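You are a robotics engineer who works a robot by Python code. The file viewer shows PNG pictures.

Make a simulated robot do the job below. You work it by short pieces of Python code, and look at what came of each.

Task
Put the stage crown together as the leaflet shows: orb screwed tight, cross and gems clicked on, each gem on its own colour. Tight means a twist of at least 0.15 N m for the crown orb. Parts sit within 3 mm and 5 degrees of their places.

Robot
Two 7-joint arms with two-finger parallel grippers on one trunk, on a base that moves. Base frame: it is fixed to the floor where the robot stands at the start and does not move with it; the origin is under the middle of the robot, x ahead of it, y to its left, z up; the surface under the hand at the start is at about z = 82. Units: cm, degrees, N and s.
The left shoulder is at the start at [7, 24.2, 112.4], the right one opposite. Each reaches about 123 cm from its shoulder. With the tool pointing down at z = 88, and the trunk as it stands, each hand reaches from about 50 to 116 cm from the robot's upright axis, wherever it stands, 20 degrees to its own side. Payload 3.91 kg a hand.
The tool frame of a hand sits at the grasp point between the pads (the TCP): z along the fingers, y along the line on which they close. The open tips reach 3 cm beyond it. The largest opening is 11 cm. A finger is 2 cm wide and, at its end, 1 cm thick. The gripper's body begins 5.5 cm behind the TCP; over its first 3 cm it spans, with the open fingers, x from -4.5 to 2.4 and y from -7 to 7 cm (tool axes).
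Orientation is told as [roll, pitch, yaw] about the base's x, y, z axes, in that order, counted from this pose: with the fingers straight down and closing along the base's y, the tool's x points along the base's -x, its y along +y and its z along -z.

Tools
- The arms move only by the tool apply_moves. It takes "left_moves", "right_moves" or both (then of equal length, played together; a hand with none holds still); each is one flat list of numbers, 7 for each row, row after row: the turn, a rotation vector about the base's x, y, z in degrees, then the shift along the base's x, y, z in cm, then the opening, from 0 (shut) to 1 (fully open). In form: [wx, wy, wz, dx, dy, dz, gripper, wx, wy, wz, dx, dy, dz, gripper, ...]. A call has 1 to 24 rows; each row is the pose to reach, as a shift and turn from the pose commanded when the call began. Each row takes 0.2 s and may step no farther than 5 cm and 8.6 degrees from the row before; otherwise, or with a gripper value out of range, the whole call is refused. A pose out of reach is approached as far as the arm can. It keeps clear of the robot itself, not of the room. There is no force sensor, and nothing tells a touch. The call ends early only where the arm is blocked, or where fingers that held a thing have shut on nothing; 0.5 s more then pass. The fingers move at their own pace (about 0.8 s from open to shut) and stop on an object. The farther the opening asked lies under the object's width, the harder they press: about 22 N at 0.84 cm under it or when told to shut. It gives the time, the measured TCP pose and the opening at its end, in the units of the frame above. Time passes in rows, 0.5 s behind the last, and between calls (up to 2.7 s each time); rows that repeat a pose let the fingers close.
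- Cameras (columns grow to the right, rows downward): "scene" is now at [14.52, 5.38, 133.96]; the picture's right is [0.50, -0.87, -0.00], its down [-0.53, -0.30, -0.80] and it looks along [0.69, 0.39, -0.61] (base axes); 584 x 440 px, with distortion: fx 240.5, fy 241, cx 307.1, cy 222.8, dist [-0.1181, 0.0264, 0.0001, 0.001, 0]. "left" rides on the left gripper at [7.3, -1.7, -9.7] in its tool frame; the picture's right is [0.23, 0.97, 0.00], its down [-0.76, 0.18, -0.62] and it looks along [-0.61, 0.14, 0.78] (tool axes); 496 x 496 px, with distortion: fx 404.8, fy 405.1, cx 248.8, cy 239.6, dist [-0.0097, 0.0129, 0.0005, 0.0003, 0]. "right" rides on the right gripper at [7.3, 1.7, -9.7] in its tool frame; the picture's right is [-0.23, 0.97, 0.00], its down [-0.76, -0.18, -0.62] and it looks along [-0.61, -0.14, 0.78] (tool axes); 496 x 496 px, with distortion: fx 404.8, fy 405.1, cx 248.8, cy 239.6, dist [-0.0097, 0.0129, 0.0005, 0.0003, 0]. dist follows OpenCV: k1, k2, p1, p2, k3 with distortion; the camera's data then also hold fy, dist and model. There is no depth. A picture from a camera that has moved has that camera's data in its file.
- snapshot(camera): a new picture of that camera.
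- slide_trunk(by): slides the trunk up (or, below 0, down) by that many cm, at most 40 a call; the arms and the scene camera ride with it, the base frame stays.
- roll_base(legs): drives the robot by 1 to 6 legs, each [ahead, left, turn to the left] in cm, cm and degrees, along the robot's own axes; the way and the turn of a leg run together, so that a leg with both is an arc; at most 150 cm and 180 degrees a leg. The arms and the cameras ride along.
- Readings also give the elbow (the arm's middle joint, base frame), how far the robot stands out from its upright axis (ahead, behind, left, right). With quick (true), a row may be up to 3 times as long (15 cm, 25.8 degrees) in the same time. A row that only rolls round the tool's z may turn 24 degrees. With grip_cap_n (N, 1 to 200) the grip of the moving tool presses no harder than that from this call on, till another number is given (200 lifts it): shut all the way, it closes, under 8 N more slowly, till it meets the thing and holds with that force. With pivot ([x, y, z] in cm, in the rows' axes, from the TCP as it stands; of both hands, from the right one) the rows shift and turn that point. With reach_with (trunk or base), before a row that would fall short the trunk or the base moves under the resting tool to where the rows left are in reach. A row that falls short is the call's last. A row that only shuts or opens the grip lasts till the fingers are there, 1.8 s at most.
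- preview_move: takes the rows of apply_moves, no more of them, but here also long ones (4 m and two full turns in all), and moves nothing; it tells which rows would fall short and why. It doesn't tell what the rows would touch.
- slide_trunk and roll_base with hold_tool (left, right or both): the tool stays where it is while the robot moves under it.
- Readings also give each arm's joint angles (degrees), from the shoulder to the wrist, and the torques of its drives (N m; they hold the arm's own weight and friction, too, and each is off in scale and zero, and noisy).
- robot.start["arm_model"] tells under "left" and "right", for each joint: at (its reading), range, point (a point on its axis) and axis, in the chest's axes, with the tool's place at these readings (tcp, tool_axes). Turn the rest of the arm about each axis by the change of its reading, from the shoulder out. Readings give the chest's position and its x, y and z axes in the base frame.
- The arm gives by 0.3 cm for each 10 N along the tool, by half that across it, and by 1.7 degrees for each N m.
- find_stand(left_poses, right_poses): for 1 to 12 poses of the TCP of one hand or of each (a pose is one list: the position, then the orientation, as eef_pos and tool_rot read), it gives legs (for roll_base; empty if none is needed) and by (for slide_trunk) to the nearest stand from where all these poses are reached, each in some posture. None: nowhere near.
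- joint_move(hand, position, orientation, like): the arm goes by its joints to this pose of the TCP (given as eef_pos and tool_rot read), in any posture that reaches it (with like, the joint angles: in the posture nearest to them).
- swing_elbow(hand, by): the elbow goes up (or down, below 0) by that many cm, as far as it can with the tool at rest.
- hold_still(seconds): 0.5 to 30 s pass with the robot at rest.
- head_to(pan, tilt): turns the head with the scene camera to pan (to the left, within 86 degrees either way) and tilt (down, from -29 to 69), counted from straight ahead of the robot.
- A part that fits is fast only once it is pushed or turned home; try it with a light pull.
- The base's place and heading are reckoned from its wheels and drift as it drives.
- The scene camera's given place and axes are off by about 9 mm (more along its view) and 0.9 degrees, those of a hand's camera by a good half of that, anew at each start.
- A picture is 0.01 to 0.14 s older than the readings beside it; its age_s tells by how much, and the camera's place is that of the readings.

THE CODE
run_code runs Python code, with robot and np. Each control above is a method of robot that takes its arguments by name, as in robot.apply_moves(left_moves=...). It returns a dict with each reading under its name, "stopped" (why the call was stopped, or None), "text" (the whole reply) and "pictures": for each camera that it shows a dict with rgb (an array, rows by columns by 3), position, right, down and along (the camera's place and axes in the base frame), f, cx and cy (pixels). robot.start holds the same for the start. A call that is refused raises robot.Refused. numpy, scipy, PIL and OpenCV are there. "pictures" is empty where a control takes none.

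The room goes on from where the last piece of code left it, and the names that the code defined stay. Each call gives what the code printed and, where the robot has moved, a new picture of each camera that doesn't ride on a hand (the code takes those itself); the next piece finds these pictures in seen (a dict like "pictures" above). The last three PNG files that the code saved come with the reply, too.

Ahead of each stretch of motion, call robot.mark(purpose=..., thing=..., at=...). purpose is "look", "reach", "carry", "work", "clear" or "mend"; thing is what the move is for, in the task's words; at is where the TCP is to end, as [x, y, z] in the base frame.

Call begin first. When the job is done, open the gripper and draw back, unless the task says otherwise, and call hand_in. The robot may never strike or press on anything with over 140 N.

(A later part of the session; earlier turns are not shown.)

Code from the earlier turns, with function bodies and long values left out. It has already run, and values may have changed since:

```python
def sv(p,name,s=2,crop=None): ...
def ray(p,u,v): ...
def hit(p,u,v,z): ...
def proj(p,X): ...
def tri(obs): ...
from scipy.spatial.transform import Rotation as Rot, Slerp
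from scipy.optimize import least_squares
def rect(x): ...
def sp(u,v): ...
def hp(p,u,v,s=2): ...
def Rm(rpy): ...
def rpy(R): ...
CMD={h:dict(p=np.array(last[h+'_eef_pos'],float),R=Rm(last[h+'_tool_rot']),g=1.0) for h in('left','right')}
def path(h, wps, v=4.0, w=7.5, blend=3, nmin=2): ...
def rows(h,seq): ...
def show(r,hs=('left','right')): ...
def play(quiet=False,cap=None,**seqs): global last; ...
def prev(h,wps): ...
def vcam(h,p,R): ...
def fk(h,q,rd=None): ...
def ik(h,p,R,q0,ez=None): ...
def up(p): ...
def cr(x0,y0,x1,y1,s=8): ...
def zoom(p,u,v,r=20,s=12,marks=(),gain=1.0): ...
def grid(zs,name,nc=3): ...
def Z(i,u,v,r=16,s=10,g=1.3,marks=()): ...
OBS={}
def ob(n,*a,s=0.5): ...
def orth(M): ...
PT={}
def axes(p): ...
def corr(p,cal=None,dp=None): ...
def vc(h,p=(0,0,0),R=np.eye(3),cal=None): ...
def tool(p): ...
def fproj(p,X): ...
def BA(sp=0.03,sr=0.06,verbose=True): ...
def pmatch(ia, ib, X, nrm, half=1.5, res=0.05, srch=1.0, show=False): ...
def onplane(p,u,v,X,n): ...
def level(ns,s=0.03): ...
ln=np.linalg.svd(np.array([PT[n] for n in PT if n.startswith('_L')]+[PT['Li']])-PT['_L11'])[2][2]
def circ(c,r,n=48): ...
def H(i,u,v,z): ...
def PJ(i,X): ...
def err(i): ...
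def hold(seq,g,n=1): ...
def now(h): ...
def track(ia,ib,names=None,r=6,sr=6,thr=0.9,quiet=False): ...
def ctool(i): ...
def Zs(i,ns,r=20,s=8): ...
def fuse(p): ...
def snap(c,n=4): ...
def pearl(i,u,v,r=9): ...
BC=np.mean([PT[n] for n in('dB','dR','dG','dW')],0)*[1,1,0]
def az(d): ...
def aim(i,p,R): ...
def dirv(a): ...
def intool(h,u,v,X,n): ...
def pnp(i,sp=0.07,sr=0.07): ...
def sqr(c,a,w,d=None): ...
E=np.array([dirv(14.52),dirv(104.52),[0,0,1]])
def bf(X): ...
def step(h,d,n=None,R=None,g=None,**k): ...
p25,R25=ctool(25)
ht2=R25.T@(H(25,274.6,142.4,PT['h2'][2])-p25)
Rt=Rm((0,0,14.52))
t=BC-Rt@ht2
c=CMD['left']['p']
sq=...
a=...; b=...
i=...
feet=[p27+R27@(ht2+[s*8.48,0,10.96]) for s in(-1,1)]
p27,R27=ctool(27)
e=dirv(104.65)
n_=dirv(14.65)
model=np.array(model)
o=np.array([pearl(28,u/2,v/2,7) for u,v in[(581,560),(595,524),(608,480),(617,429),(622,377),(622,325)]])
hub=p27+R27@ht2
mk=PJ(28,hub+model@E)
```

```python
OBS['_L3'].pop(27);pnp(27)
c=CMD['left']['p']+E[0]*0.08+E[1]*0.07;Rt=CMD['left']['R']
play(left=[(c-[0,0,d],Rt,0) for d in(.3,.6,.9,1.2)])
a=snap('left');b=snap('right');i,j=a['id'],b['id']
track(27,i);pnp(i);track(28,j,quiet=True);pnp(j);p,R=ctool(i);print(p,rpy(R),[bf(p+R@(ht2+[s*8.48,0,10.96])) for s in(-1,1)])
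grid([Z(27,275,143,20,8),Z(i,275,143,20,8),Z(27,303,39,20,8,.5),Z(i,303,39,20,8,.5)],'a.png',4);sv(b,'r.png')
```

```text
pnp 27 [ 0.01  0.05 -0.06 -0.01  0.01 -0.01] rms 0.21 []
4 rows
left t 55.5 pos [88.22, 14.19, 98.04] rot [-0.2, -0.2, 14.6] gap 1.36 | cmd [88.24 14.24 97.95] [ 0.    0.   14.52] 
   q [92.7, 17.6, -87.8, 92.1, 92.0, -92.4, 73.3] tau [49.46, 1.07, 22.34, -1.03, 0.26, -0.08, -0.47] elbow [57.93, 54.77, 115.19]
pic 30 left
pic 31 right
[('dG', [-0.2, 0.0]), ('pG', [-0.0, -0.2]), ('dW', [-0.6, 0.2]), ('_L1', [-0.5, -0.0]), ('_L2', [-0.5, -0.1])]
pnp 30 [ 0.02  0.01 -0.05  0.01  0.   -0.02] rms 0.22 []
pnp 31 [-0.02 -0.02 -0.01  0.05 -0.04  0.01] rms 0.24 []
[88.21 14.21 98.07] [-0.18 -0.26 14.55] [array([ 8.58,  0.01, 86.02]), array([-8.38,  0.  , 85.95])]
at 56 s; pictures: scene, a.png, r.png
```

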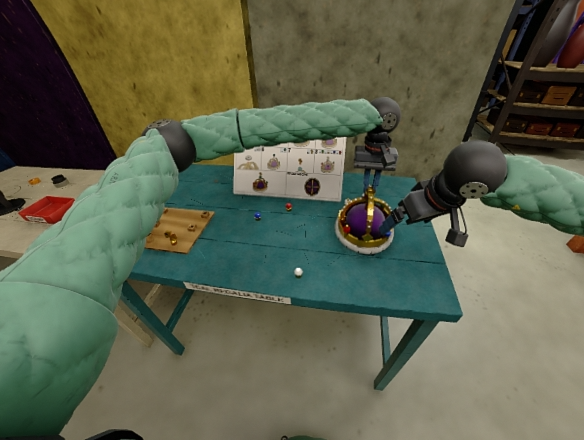

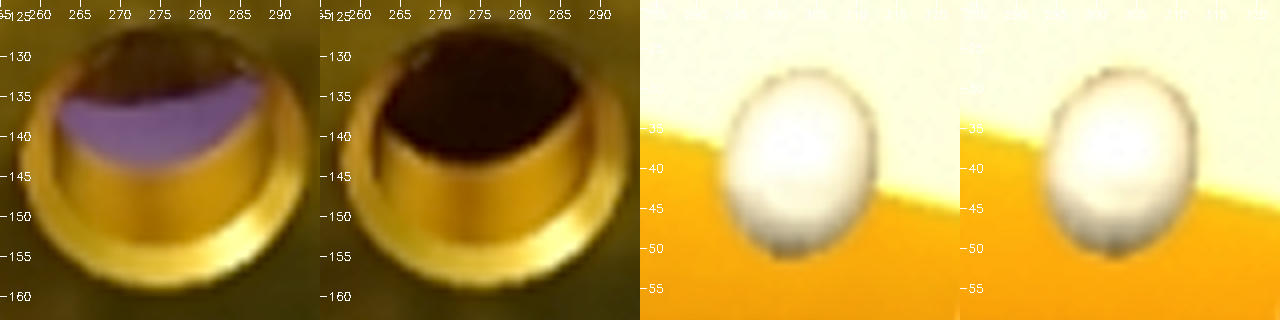

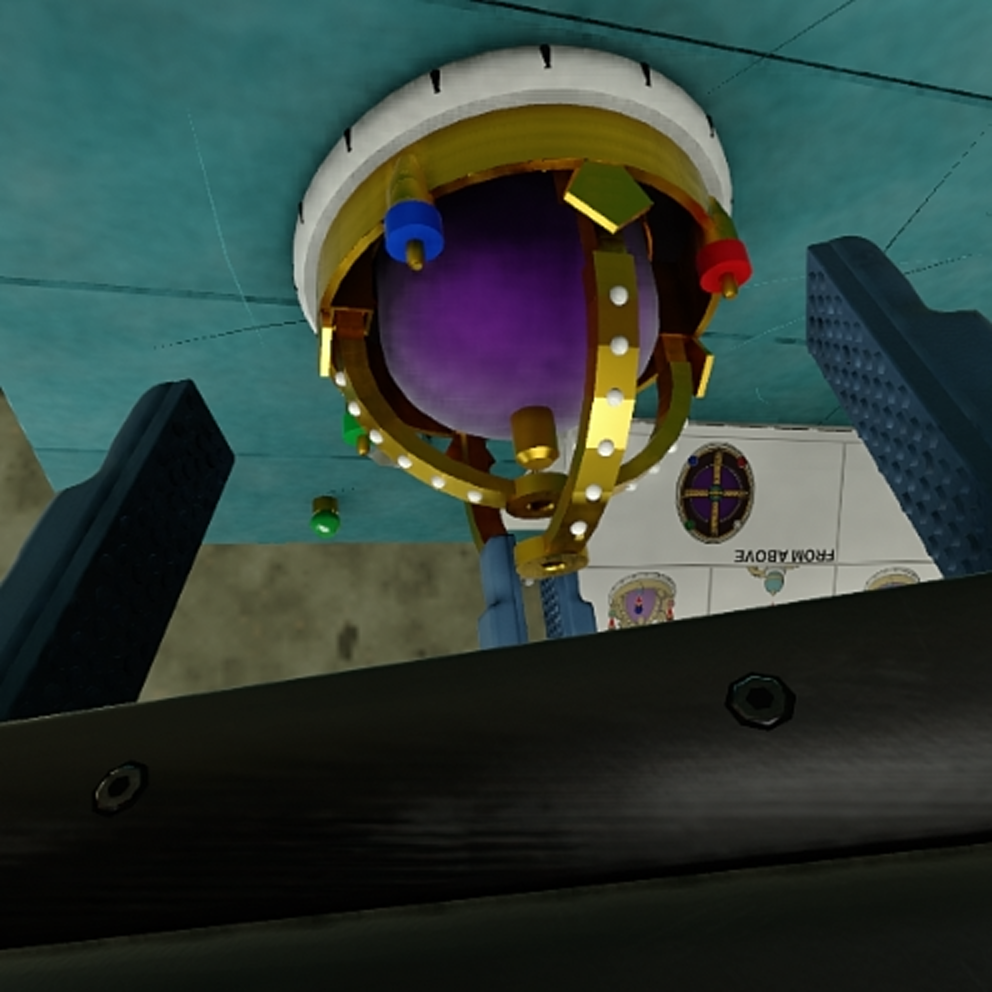

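```python
robot.mark(purpose='work',thing='long arch',at=list(CMD['left']['p']-[0,0,1.8]))
step('left',np.array([0,0,-1.85])-E[0]*.06-E[1]*.03)
a=snap('left');b=snap('right');i,j=a['id'],b['id']
track(30,i);pnp(i);track(28,j,quiet=True);pnp(j);p,R=ctool(i);print(p,rpy(R),bf(p+R@ht2),[bf(p+R@(ht2+[s*8.48,0,10.96])) for s in(-1,1)])
grid([Z(i,275,143,20,12),Z(j,272,258,20,12,1.5)],'a.png',2);sv(b,'r.png')
```

```text
5 rows
left t 56.7 pos [88.31, 14.37, 96.44] rot [-0.2, 0.1, 14.4] gap 1.36 | cmd [88.19 14.2  96.1 ] [ 0.    0.   14.52] 
   q [92.1, 17.6, -88.8, 92.0, 91.7, -91.3, 73.2] tau [43.99, -0.15, 18.78, -1.01, 0.08, -0.2, -0.31] elbow [57.89, 54.87, 114.53]
pic 32 left
pic 33 right
[('dG', [0.6, 0.9]), ('pG', [0.7, 0.6]), ('dW', [-0.1, 0.8]), ('_L1', [-0.6, 0.2]), ('_L2', [-0.7, 0.4])]
pnp 32 [-0.01 -0.02 -0.09  0.02  0.01 -0.03] rms 0.21 []
pnp 33 [-0.02 -0.02  0.    0.03 -0.08  0.03] rms 0.22 []
[88.19 14.24 96.41] [-0.2   0.04 14.48] [ 0.04  0.08 95.3 ] [array([ 8.51,  0.04, 84.33]), array([-8.45,  0.05, 84.34])]
at 57 s; pictures: scene, a.png, r.png
```

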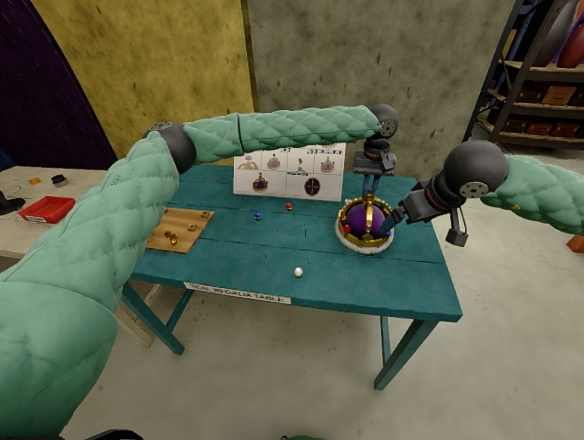

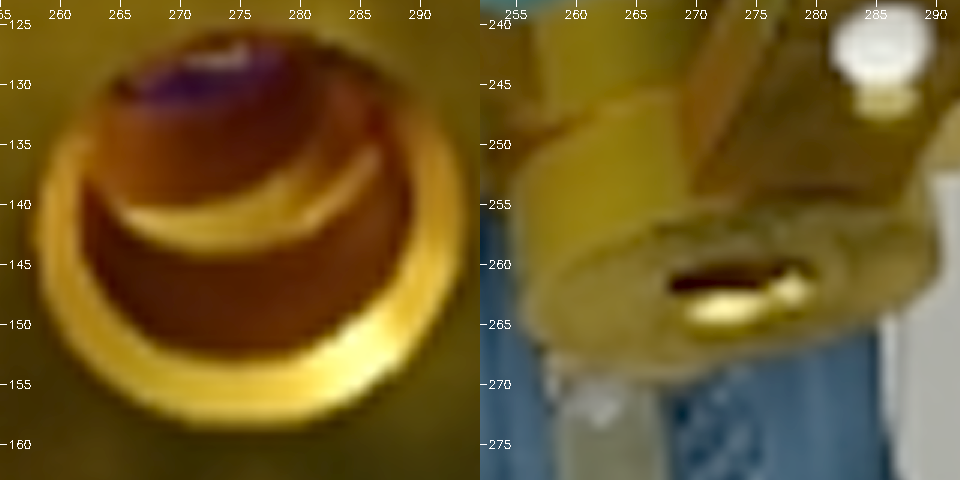

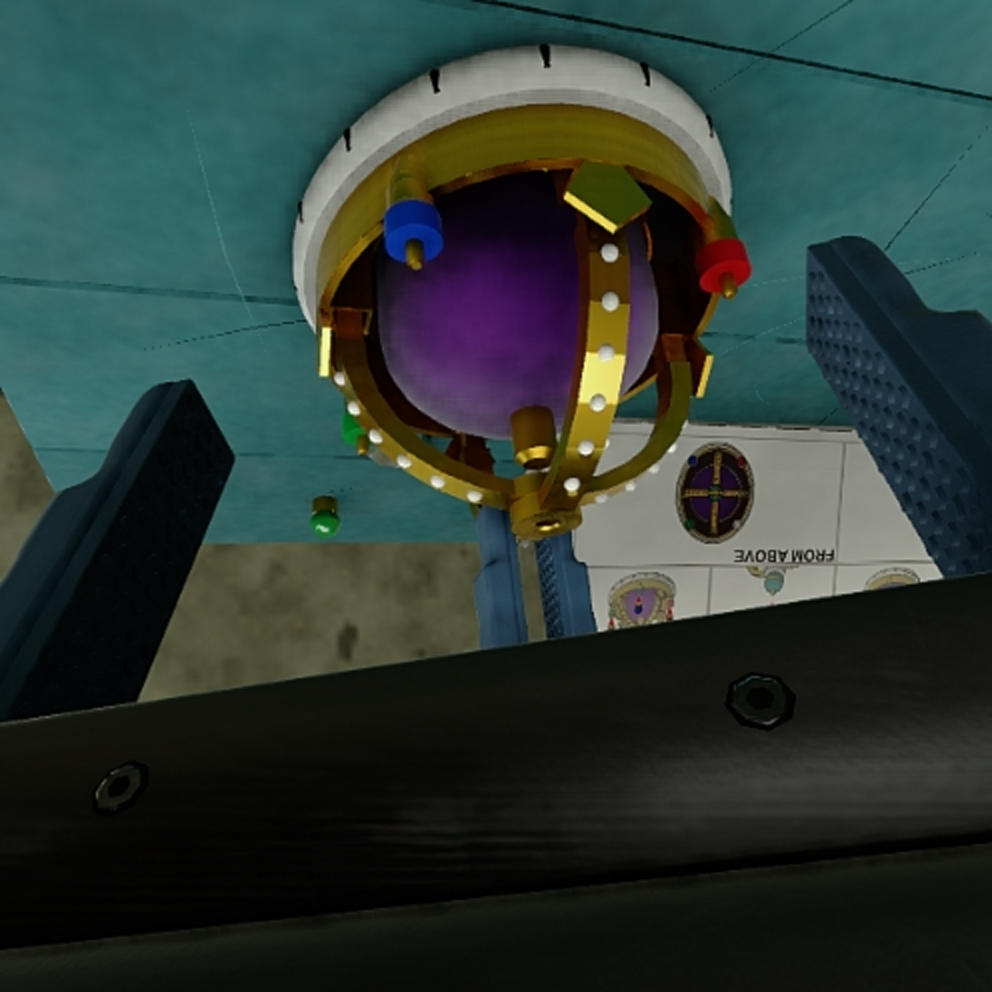

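```python
c=CMD['left']['p']
robot.mark(purpose='clear',thing='long arch',at=list(c+[0,0,4]))
play(left=[(c+[0,0,.25],CMD['left']['R'],0.3)],quiet=True)
g=PT['wash']*[1,1,0]+[0,0,88]
robot.mark(purpose='reach',thing='spacer',at=list(g-[0,0,3]))
sq=path('left',[(c+[0,0,4.5],None,None),((101,16,98),Rm((0,0,-33)),0.5),(g+[0,0,4],Rm((0,0,-41.7)),None),(g,None,None)],v=[2.5,4,3,2],w=8)
print(np.array([np.r_[s[0],rpy(s[1])[2]] for s in sq]))
play(left=sq)
a=snap('left');b=snap('right');i,j=a['id'],b['id'];print(ctool(i)[0],rpy(ctool(i)[1]));sv(a,'l.png');sv(b,'r.png')
```

```text
[[ 88.19  14.2   96.76  14.52]
 [ 88.22  14.2   97.96  14.41]
 [ 88.79  14.28  99.26  12.3 ]
 [ 90.04  14.46 100.     7.65]
 [ 92.01  14.74  99.83   0.36]
 [ 94.16  15.04  99.39  -7.64]
 [ 96.32  15.34  98.95 -15.64]
 [ 98.46  15.64  98.47 -23.56]
 [100.43  15.92  97.43 -30.4 ]
 [102.16  16.16  95.67 -35.83]
 [103.4   16.34  93.32 -39.26]
 [104.11  16.44  91.07 -41.09]
 [104.34  16.47  89.31 -41.7 ]
 [104.34  16.47  88.32 -41.7 ]
 [104.34  16.47  88.   -41.7 ]]
15 rows
left t 60.7 pos [104.18, 16.47, 87.94] rot [0.2, 0.0, -41.7] gap 5.36 | cmd [104.34  16.47  88.  ] [  0.    0.  -41.7] 
   q [87.5, 6.4, -90.9, 61.6, 87.8, -87.4, -2.3] tau [54.66, -0.24, 19.39, -1.42, -0.21, -0.01, -0.29] elbow [62.48, 45.17, 110.17]
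pic 34 left
pic 35 right
[104.29  16.48  87.87] [  0.31   0.04 -41.72]
at 61 s; pictures: scene, l.png, r.png
```

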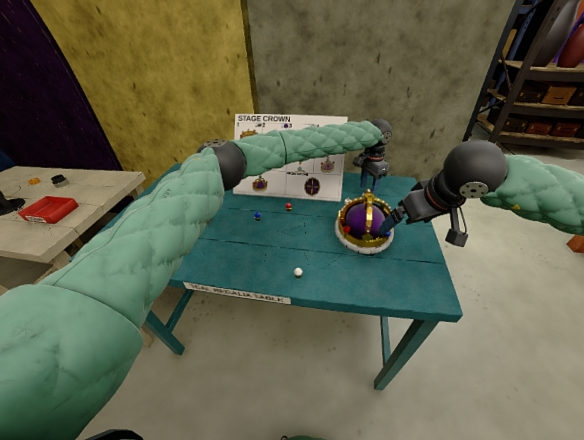

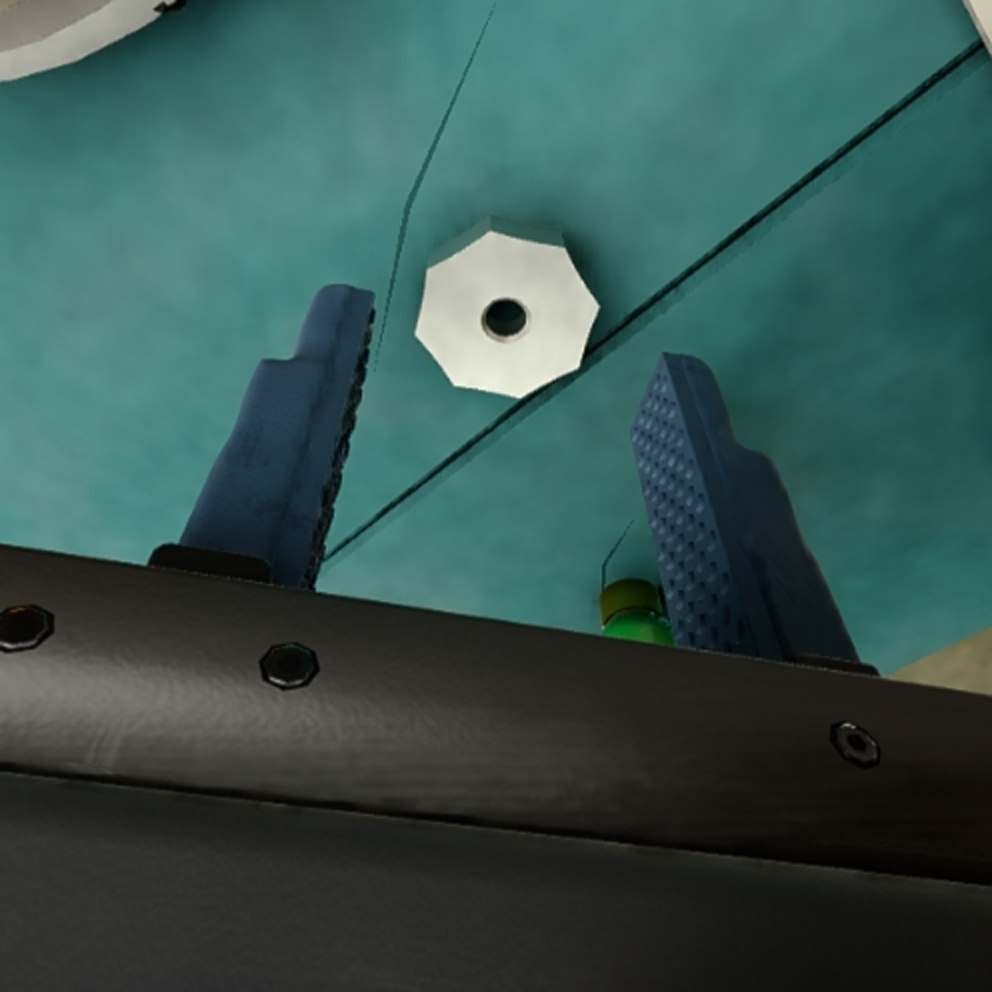

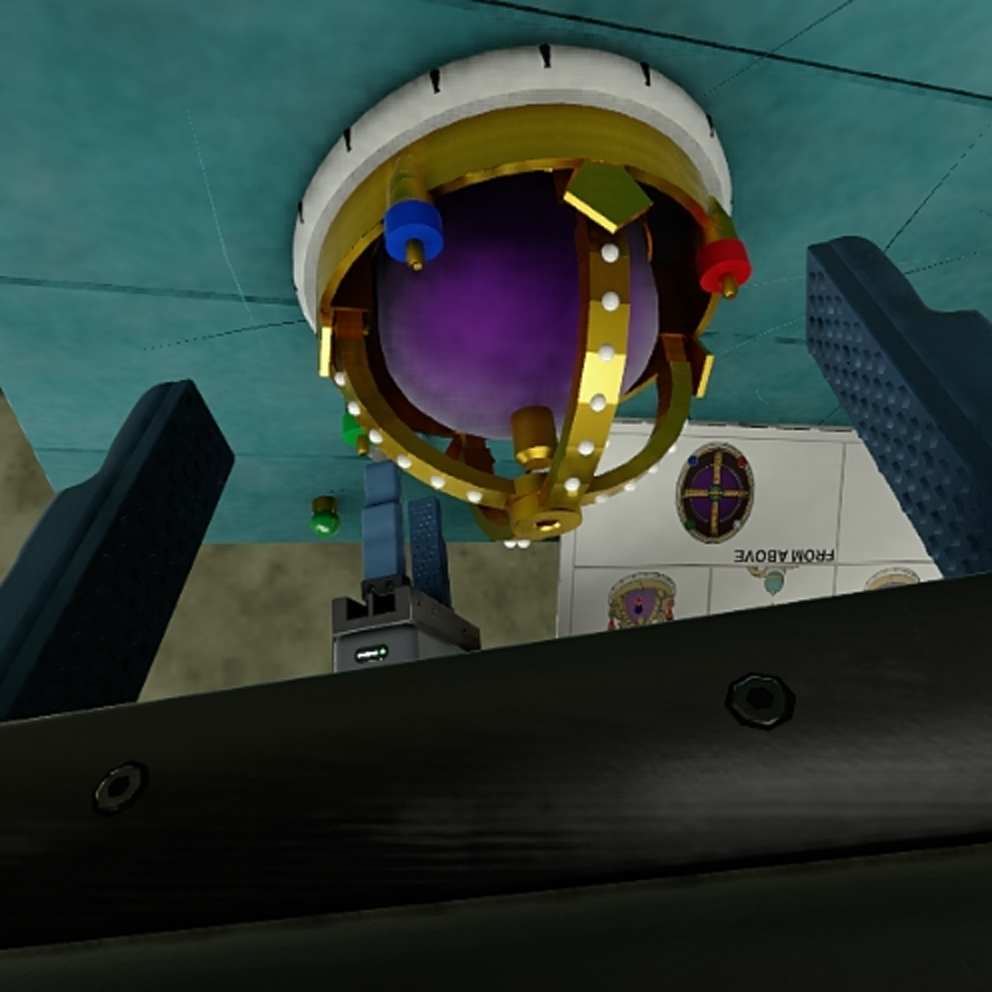

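```python
V34=(np.array([(493,231),(565,247),(599,307),(578,370),(520,398),(452,385),(415,333),(427,267)])-.5)/2
ob('wash',34,252,159.8)
X,e=tri([(corr(i),u,v) for i,(u,v,s) in OBS['wash'].items() if i>0]);print(X,e)
W=np.array([H(34,*q,X[2]) for q in V34]);d=W-W.mean(0);print(W.mean(0),np.linalg.norm(d,axis=1),np.degrees(np.arctan2(d[:,1],d[:,0]))%45)
mk=PJ(34,np.r_[W,W[[0,1,7]]-[0,0,.8],[W.mean(0)]])
grid([Z(34,253,153,55,8,1.5,mk)],'a.png',1)
track(28,35,quiet=True);pnp(35)
```

```text
[104.32  16.45  82.78] [0.03, 0.01, 0.03, 0.02, 0.02, 0.07]
[104.38  16.4   82.78] [1.98 2.   1.98 2.03 2.   2.02 1.98 2.02] [24.22 25.57 25.13 23.81 25.78 24.38 24.81 24.49]
pnp 35 [-0.02 -0.01 -0.01  0.03 -0.02  0.02] rms 0.23 []
at 61 s; pictures: a.png
```

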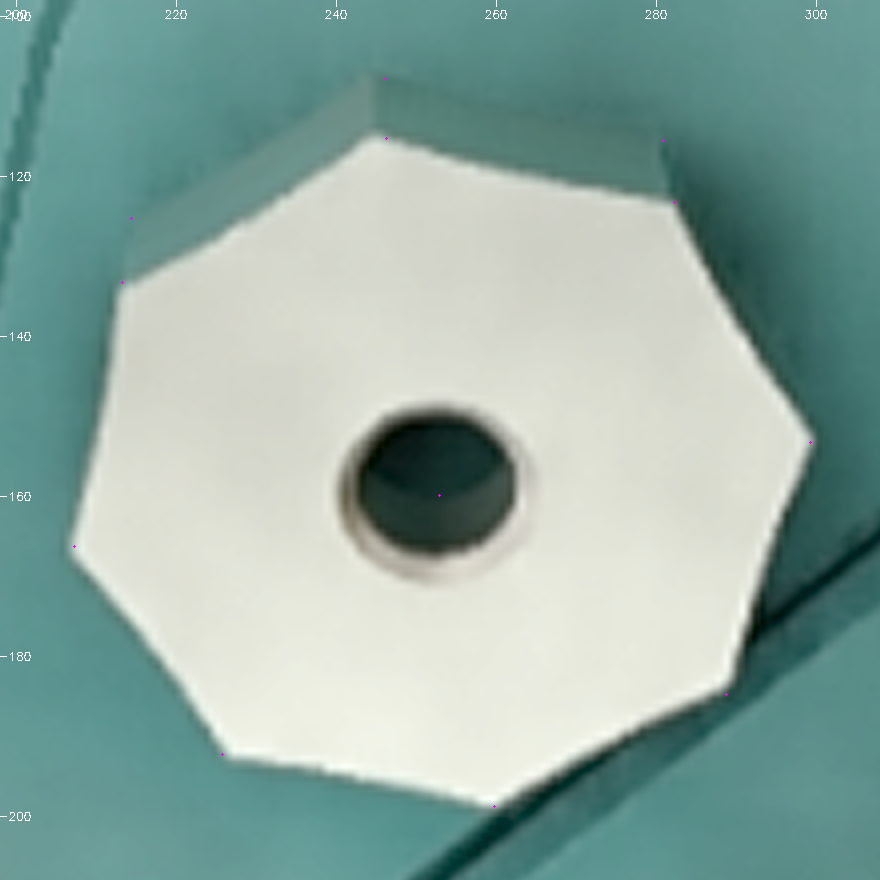

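```python
g=np.array([104.38,16.42,85.18])
robot.mark(purpose='reach',thing='spacer',at=list(g))
play(left=hold(path('left',[(g,Rm((0,0,-42.7)),0.44)],v=1.2,blend=2),0))
a=snap('left');i=a['id'];print(ctool(i)[0],rpy(ctool(i)[1]));grid([Z(i,255,190,60,8,1.3)],'a.png',1)
```

```text
6 rows
left t 63.0 pos [104.38, 16.39, 85.14] rot [0.0, 0.3, -42.6] gap 3.68 | cmd [104.38  16.42  85.18] [  0.    0.  -42.7] 
   q [85.7, 5.9, -91.0, 60.6, 86.6, -86.3, -3.6] tau [56.51, 0.26, 19.37, -0.6, -0.18, 0.07, -0.46] elbow [62.2, 44.73, 108.5]
pic 36 left
[104.48  16.35  85.15] [  0.04   0.19 -42.67]
at 63 s; pictures: scene, a.png
```

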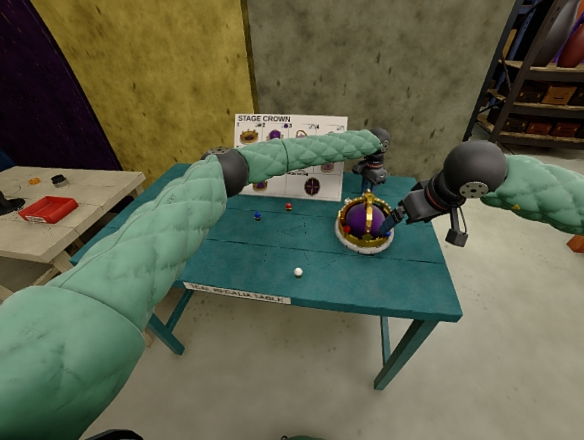

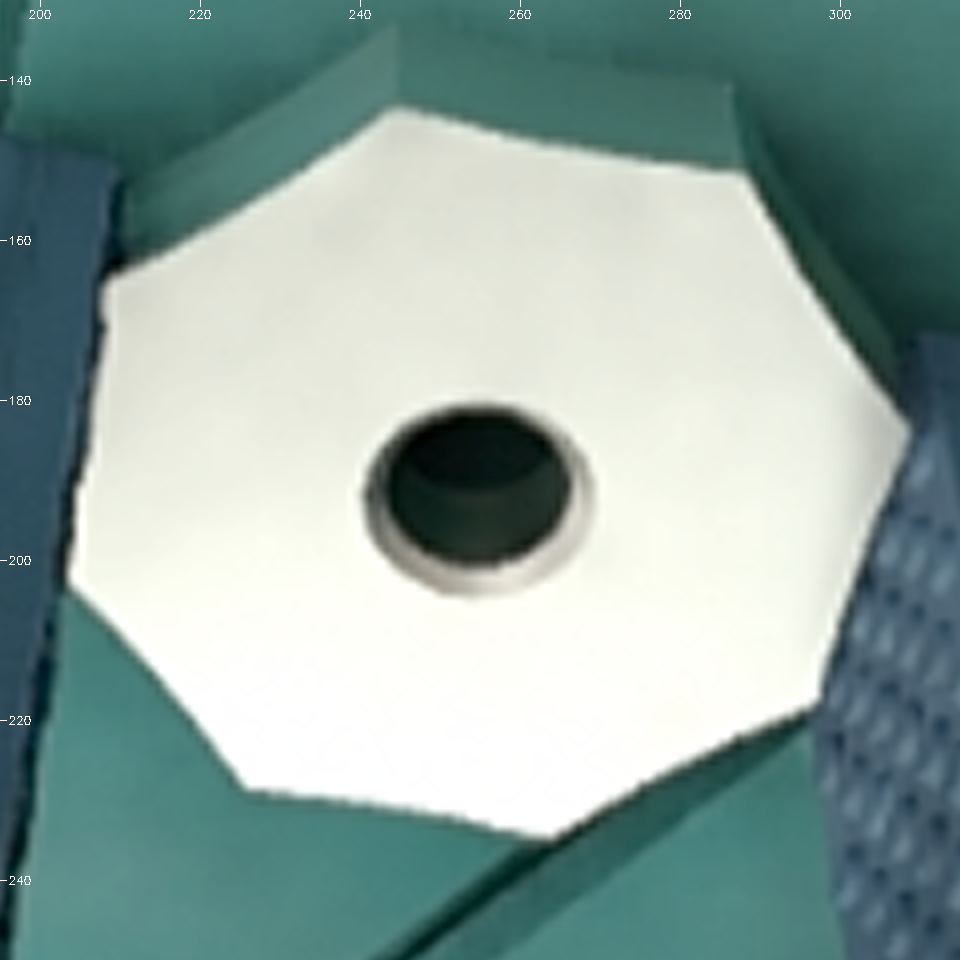

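```python
V36=np.array([(395,107),(747,175),(911,431),(818,705),(555,840),(245,789),(66,580)])/8+[195,130]
def octa(x): a=np.radians(x[3]+45*np.arange(8));return x[:3]+2.0*np.stack([np.cos(a),np.sin(a),0*a],1)
s=least_squares(lambda x:(fproj(vc('left'),octa(x))[:7]-V36).ravel(),[0,0,2.4,-22.5]);print(s.x,s.fun);wt=s.x[:3]
hubw=BC+E[0]*.02+E[1]*.04+[0,0,95.28]
Rt=Rm((0,0,-53));t=hubw+[0,0,.8]-Rt@wt
c=CMD['left']['p']
robot.mark(purpose='carry',thing='spacer',at=list(t))
sq=path('left',[(c+[0,0,6],None,None),((100,15.5,101),None,None),(t+[0,0,5],Rt,None),(t+[0,0,1.6],None,None),(t+[0,0,.8],None,None)],v=[3,4,4,2,.8])
print(np.array([np.r_[s[0],rpy(s[1])[2]] for s in sq]))
play(left=sq)
a=snap('left');b=snap('right');i,j=a['id'],b['id'];print(ctool(i)[0],rpy(ctool(i)[1]));sv(a,'l.png');sv(b,'r.png')
```

```text
[  0.03  -0.01   2.24 -23.96] [ 0.02  0.42 -0.26  0.14  0.31  0.27  0.38 -0.41 -0.32 -0.06  0.61  0.26
 -0.7  -0.69]
[[104.38  16.42  85.67 -42.7 ]
 [104.38  16.42  87.2  -42.7 ]
 [104.1   16.36  89.82 -42.7 ]
 [103.29  16.19  93.14 -42.7 ]
 [101.85  15.89  96.69 -42.75]
 [ 99.6   15.5   99.5  -43.53]
 [ 96.58  15.03 101.3  -45.25]
 [ 92.76  14.48 102.17 -47.91]
 [ 89.15  13.97 102.6  -50.5 ]
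 [ 86.76  13.64 102.17 -52.22]
 [ 85.73  13.49 101.07 -52.96]
 [ 85.67  13.48  99.84 -53.  ]
 [ 85.67  13.48  99.24 -53.  ]
 [ 85.67  13.48  99.12 -53.  ]]
14 rows
left t 66.1 pos [85.6, 13.39, 99.19] rot [0.1, 0.1, -52.8] gap 3.68 | cmd [85.67 13.48 99.12] [  0.   0. -53.] 
   q [92.7, 18.3, -86.5, 95.6, 92.4, -93.7, 8.9] tau [48.45, 1.59, 21.85, -1.46, -0.1, 0.0, -0.57] elbow [57.5, 55.38, 115.7]
pic 37 left
pic 38 right
[85.67 13.38 99.07] [  0.08   0.   -52.88]
at 66 s; pictures: scene, l.png, r.png
```

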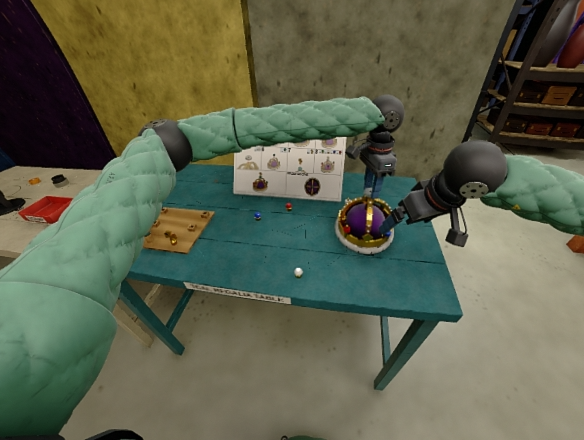

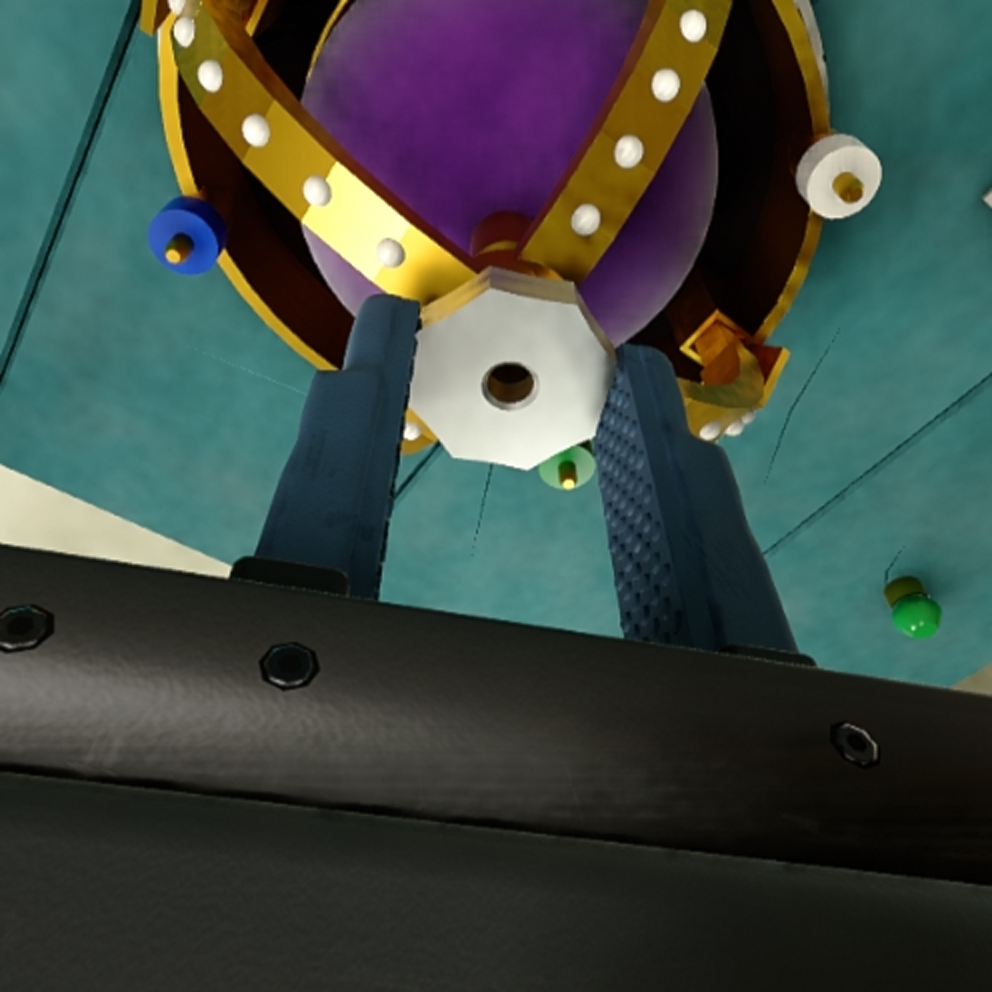

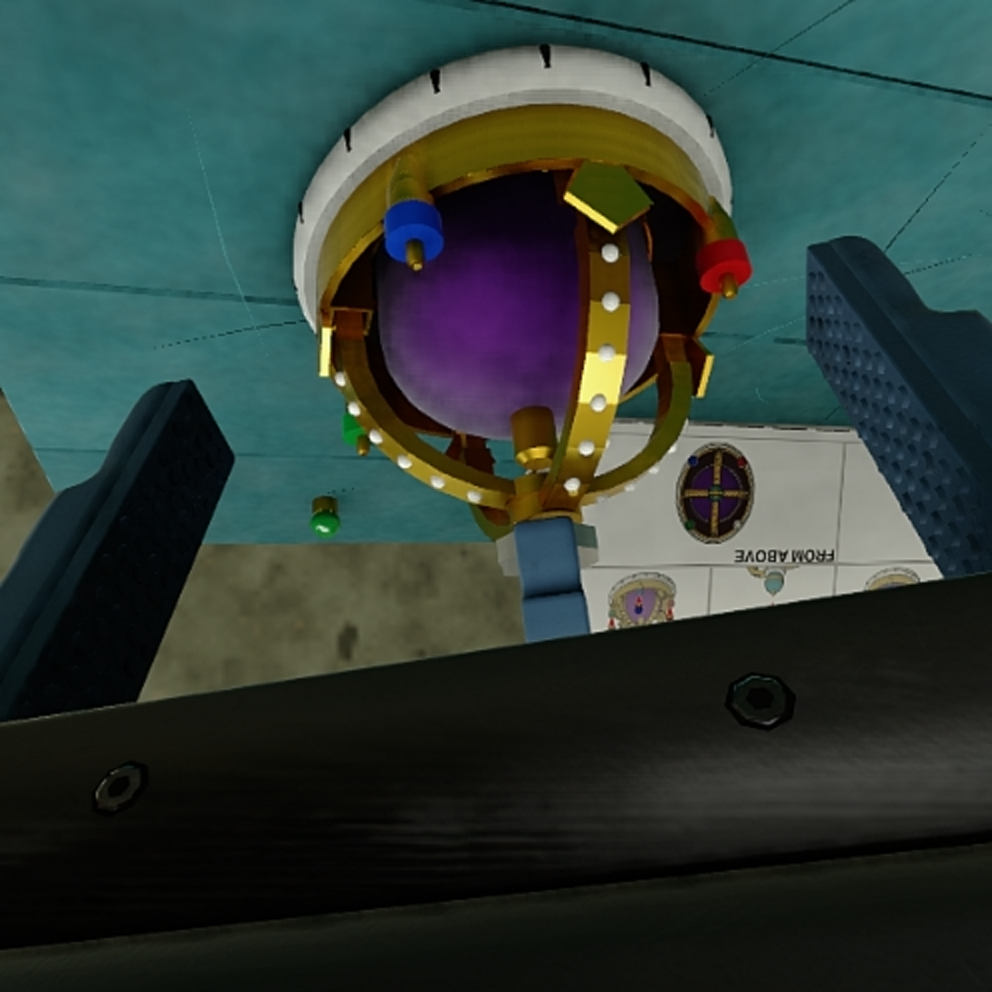

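```python
track(8,37,['dB','pB','dW','pG'],r=8,thr=.85);pnp(37);track(35,38,quiet=True);pnp(38)
p,R=ctool(37);print('washer',bf(p+R@wt),rpy(R))
for n,(p1,p2) in dict(l1=((391,253),(572,485)),l2=((317,190),(586,448)),l3=((256,130),(598,403)),l4=((210,76),(607,353))).items():
    X,e=tri([(corr(37),(p1[0]-.5)/2,(p1[1]-.5)/2),(corr(38),*pearl(38,p2[0]/2,p2[1]/2,6))]);print(n,bf(X),e)
for (u,v),z in zip([(586,219),(629,150),(665,84)],[94.13,93.52,92.72]):print(bf(H(37,*pearl(37,u/2,v/2,11),z)))
print('hole from right',bf(onplane(corr(35),273.9,262.0,hubw,dirv(36))))
mk=PJ(38,np.r_[octa(s.x)@R.T+p,(octa(s.x)+[0,0,.8])@R.T+p]);mh=PJ(35,np.r_[circ(hubw,1.4,24),circ(hubw,.55,12),circ(hubw-[0,0,1.63],1.4,24)])
grid([Z(38,274,268,32,8,1.5,mk),Z(35,274,258,32,8,1.5,mh),Z(37,255,190,64,4,1.2,fproj(vc('left'),octa(s.x))),Z(37,268,130,32,8,1.5,PJ(37,np.r_[circ(hubw-[0,0,.8],1.4),circ(hubw-[0,0,1.63],1.4)]))],'a.png',2)
```

```text
[('dB', [-0.6, 0.9]), ('pB', [0.2, 0.8]), ('dW', [-1.6, 1.3])]
pnp 37 [ 0.04 -0.02 -0.07  0.01  0.02 -0.01] rms 0.34 []
pnp 38 [-0.01 -0.01 -0.02  0.03  0.03  0.  ] rms 0.22 []
washer [-0.01  0.02 96.88] [  0.09   0.02 -52.86]
l1 [-2.87  0.14 94.91] [0.01, 0.01]
l2 [-4.55  0.13 94.3 ] [0.01, 0.01]
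l3 [-6.02  0.11 93.39] [0.01, 0.01]
l4 [-7.26  0.08 92.26] [0.01, 0.01]
[-0.02  2.58 94.13]
[-0.01  3.95 93.52]
[-0.01  5.18 92.72]
hole from right [-0.03  0.17 95.29]
at 66 s; pictures: a.png
```

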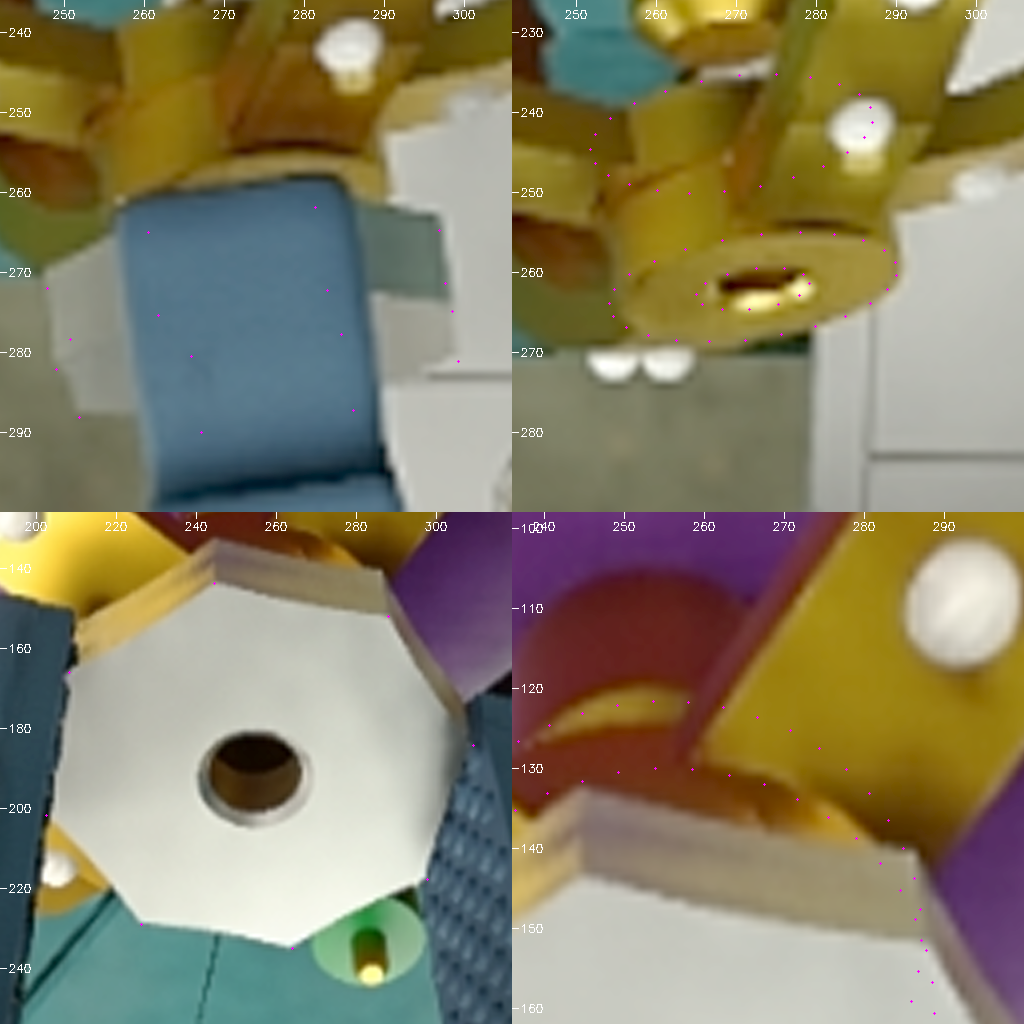

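```python
step('left',np.array([0,0,-.86])+E[1]*.04-E[0]*.01,3)
a=snap('left');b=snap('right');i,j=a['id'],b['id']
track(37,i);pnp(i);track(38,j,quiet=True);pnp(j);p,R=ctool(i);print(p,rpy(R),bf(p+R@wt))
mk=PJ(j,np.r_[octa(s.x)@R.T+p,(octa(s.x)+[0,0,.8])@R.T+p])
grid([Z(j,274,262,32,8,1.5,mk),Z(i,255,190,64,4,1.6,fproj(vc('left'),octa(s.x)))],'a.png',2)
```

```text
3 rows
left t 67.0 pos [85.73, 13.42, 98.58] rot [0.1, -0.2, -52.7] gap 3.68 | cmd [85.65 13.52 98.26] [  0.   0. -53.] 
   q [92.3, 18.4, -86.7, 95.7, 92.0, -93.4, 8.8] tau [46.14, 0.58, 18.44, -1.37, -0.18, -0.1, -0.5] elbow [57.46, 55.6, 115.07]
pic 39 left
pic 40 right
[('dB', [0.1, 1.4]), ('pB', [0.1, 1.1]), ('dW', [-0.8, 0.6])]
pnp 39 [ 0.02 -0.03 -0.05  0.01  0.    0.03] rms 0.30 []
pnp 40 [-0.02 -0.01  0.01  0.03 -0.04  0.01] rms 0.22 []
[85.66 13.47 98.5 ] [  0.08  -0.2  -52.81] [ 0.01  0.03 96.26]
at 67 s; pictures: scene, a.png
```

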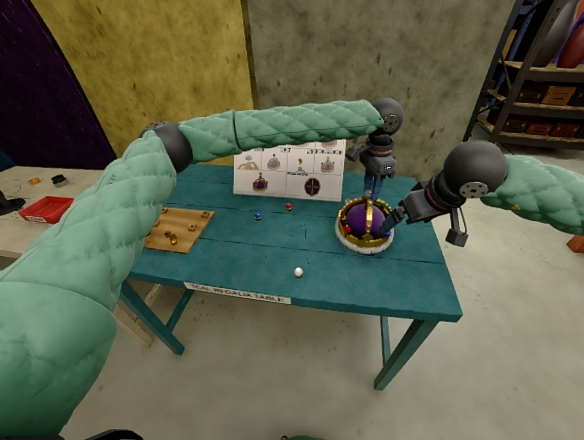

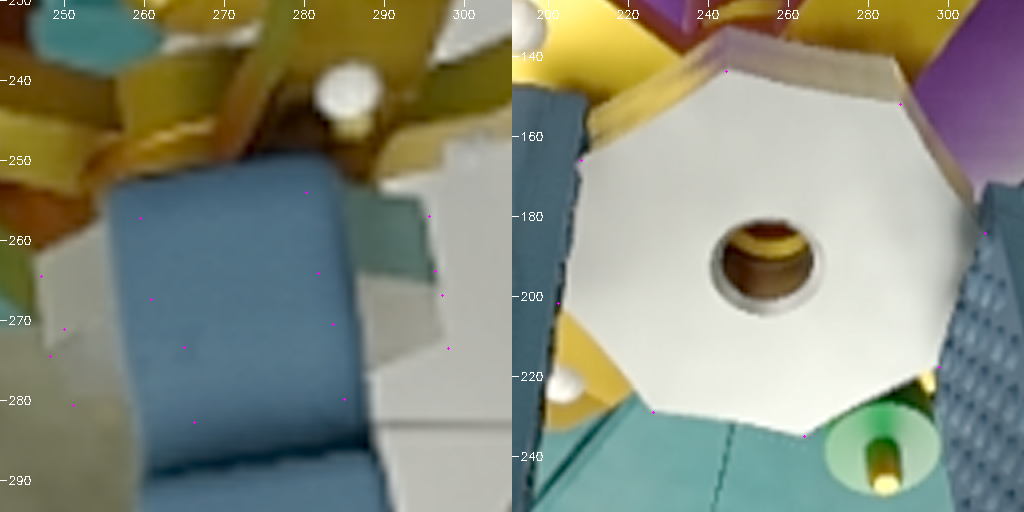

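```python
ob('opin',1,401.3,65.8,0,142.7,223.3)
X,e=tri([(corr(i),u,v) for i,(u,v,s_) in OBS['opin'].items()]);print(X,e)
c=CMD['left']['p']
robot.mark(purpose='clear',thing='spacer',at=list(c+[0,0,4]))
play(left=[(c+[0,0,.2],CMD['left']['R'],0.52)],quiet=True)
g=X*[1,1,0]+[0,0,93.5]
robot.mark(purpose='reach',thing='orb',at=list(g-[0,0,4]))
sq=path('left',[(c+[0,0,4.5],None,None),(g+[0,0,6],Rm((0,0,14.6)),None),(g+[0,0,1],None,None),(g,None,None)],v=[2,4.8,2.5,1])
play(left=sq)
a=snap('left');b=snap('right');i,j=a['id'],b['id'];print(ctool(i)[0],rpy(ctool(i)[1]));sv(a,'l.png');sv(b,'r.png')
```

```text
[53.65 74.23 89.52] [0.05, 0.05]
23 rows
left t 73.5 pos [53.65, 74.21, 93.46] rot [-0.3, 0.0, 14.2] gap 5.69 | cmd [53.65 74.23 93.5 ] [ 0.   0.  14.6] 
   q [86.0, 85.6, -85.2, 115.1, 90.0, -90.6, 27.9] tau [20.47, 3.77, 20.76, -0.78, -0.17, -0.42, -0.12] elbow [3.65, 81.83, 112.08]
pic 41 left
pic 42 right
[53.72 74.19 93.39] [-0.26  0.   14.2 ]
at 74 s; pictures: scene, l.png, r.png
```

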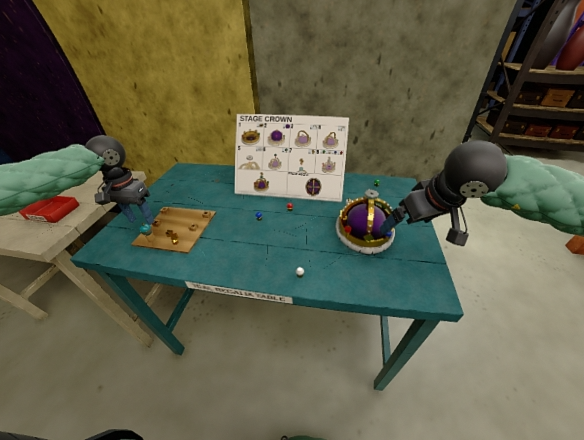

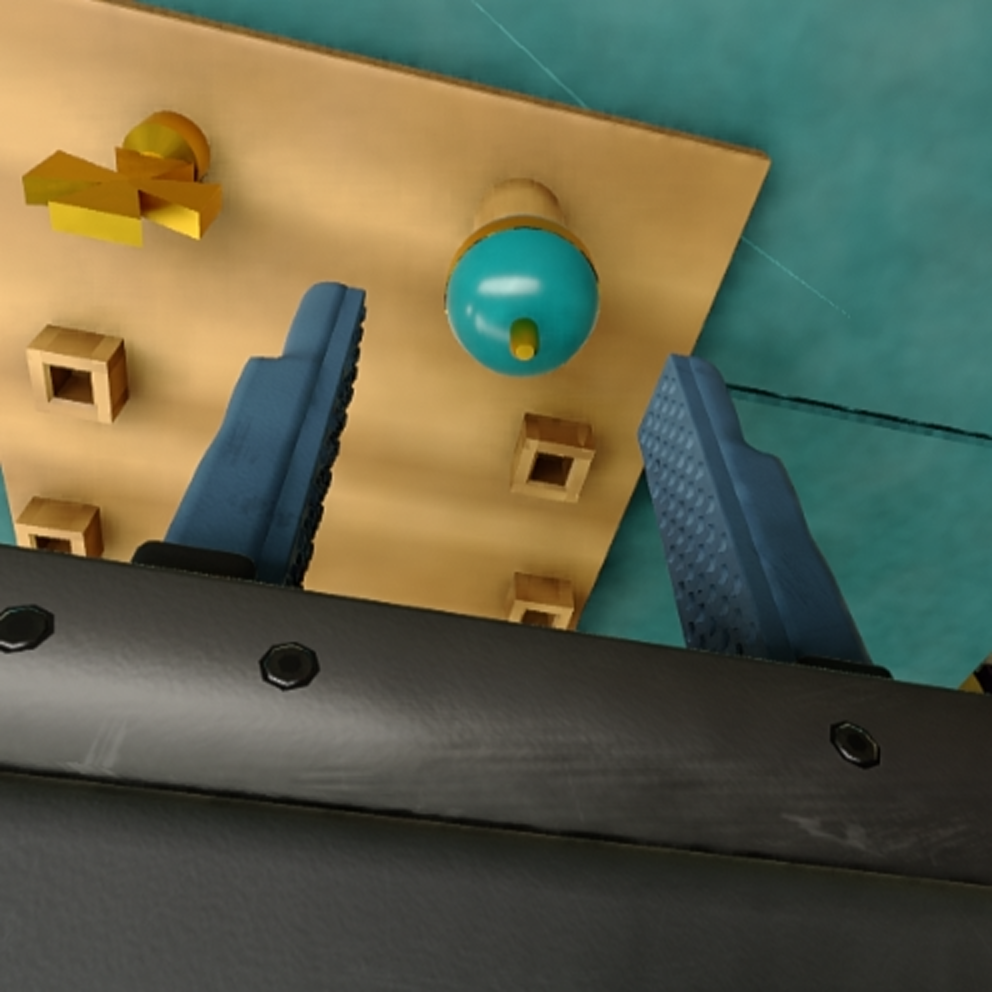

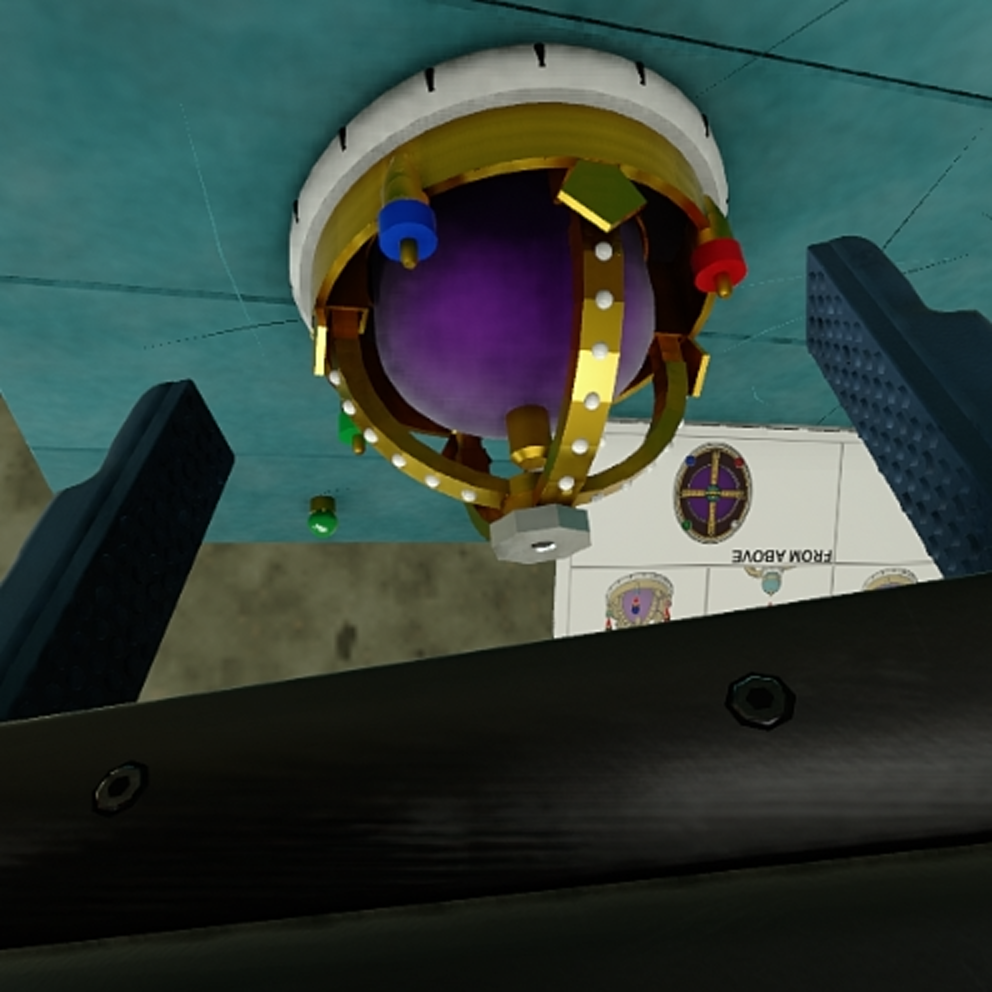

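```python
track(26,42,quiet=True);pnp(42)
grid([Z(41,261,140,56,5,1.2),Z(1,394,57,35,8,1.2),Z(41,61,90,56,5,1.2),Z(42,270,265,35,8,1.2,PJ(42,circ(BC+[0,0,96.1],.52,12)))],'a.png',2)
```

```text
pnp 42 [ 0.01 -0.06  0.04  0.03 -0.03  0.02] rms 0.12 []
at 74 s; pictures: a.png
```

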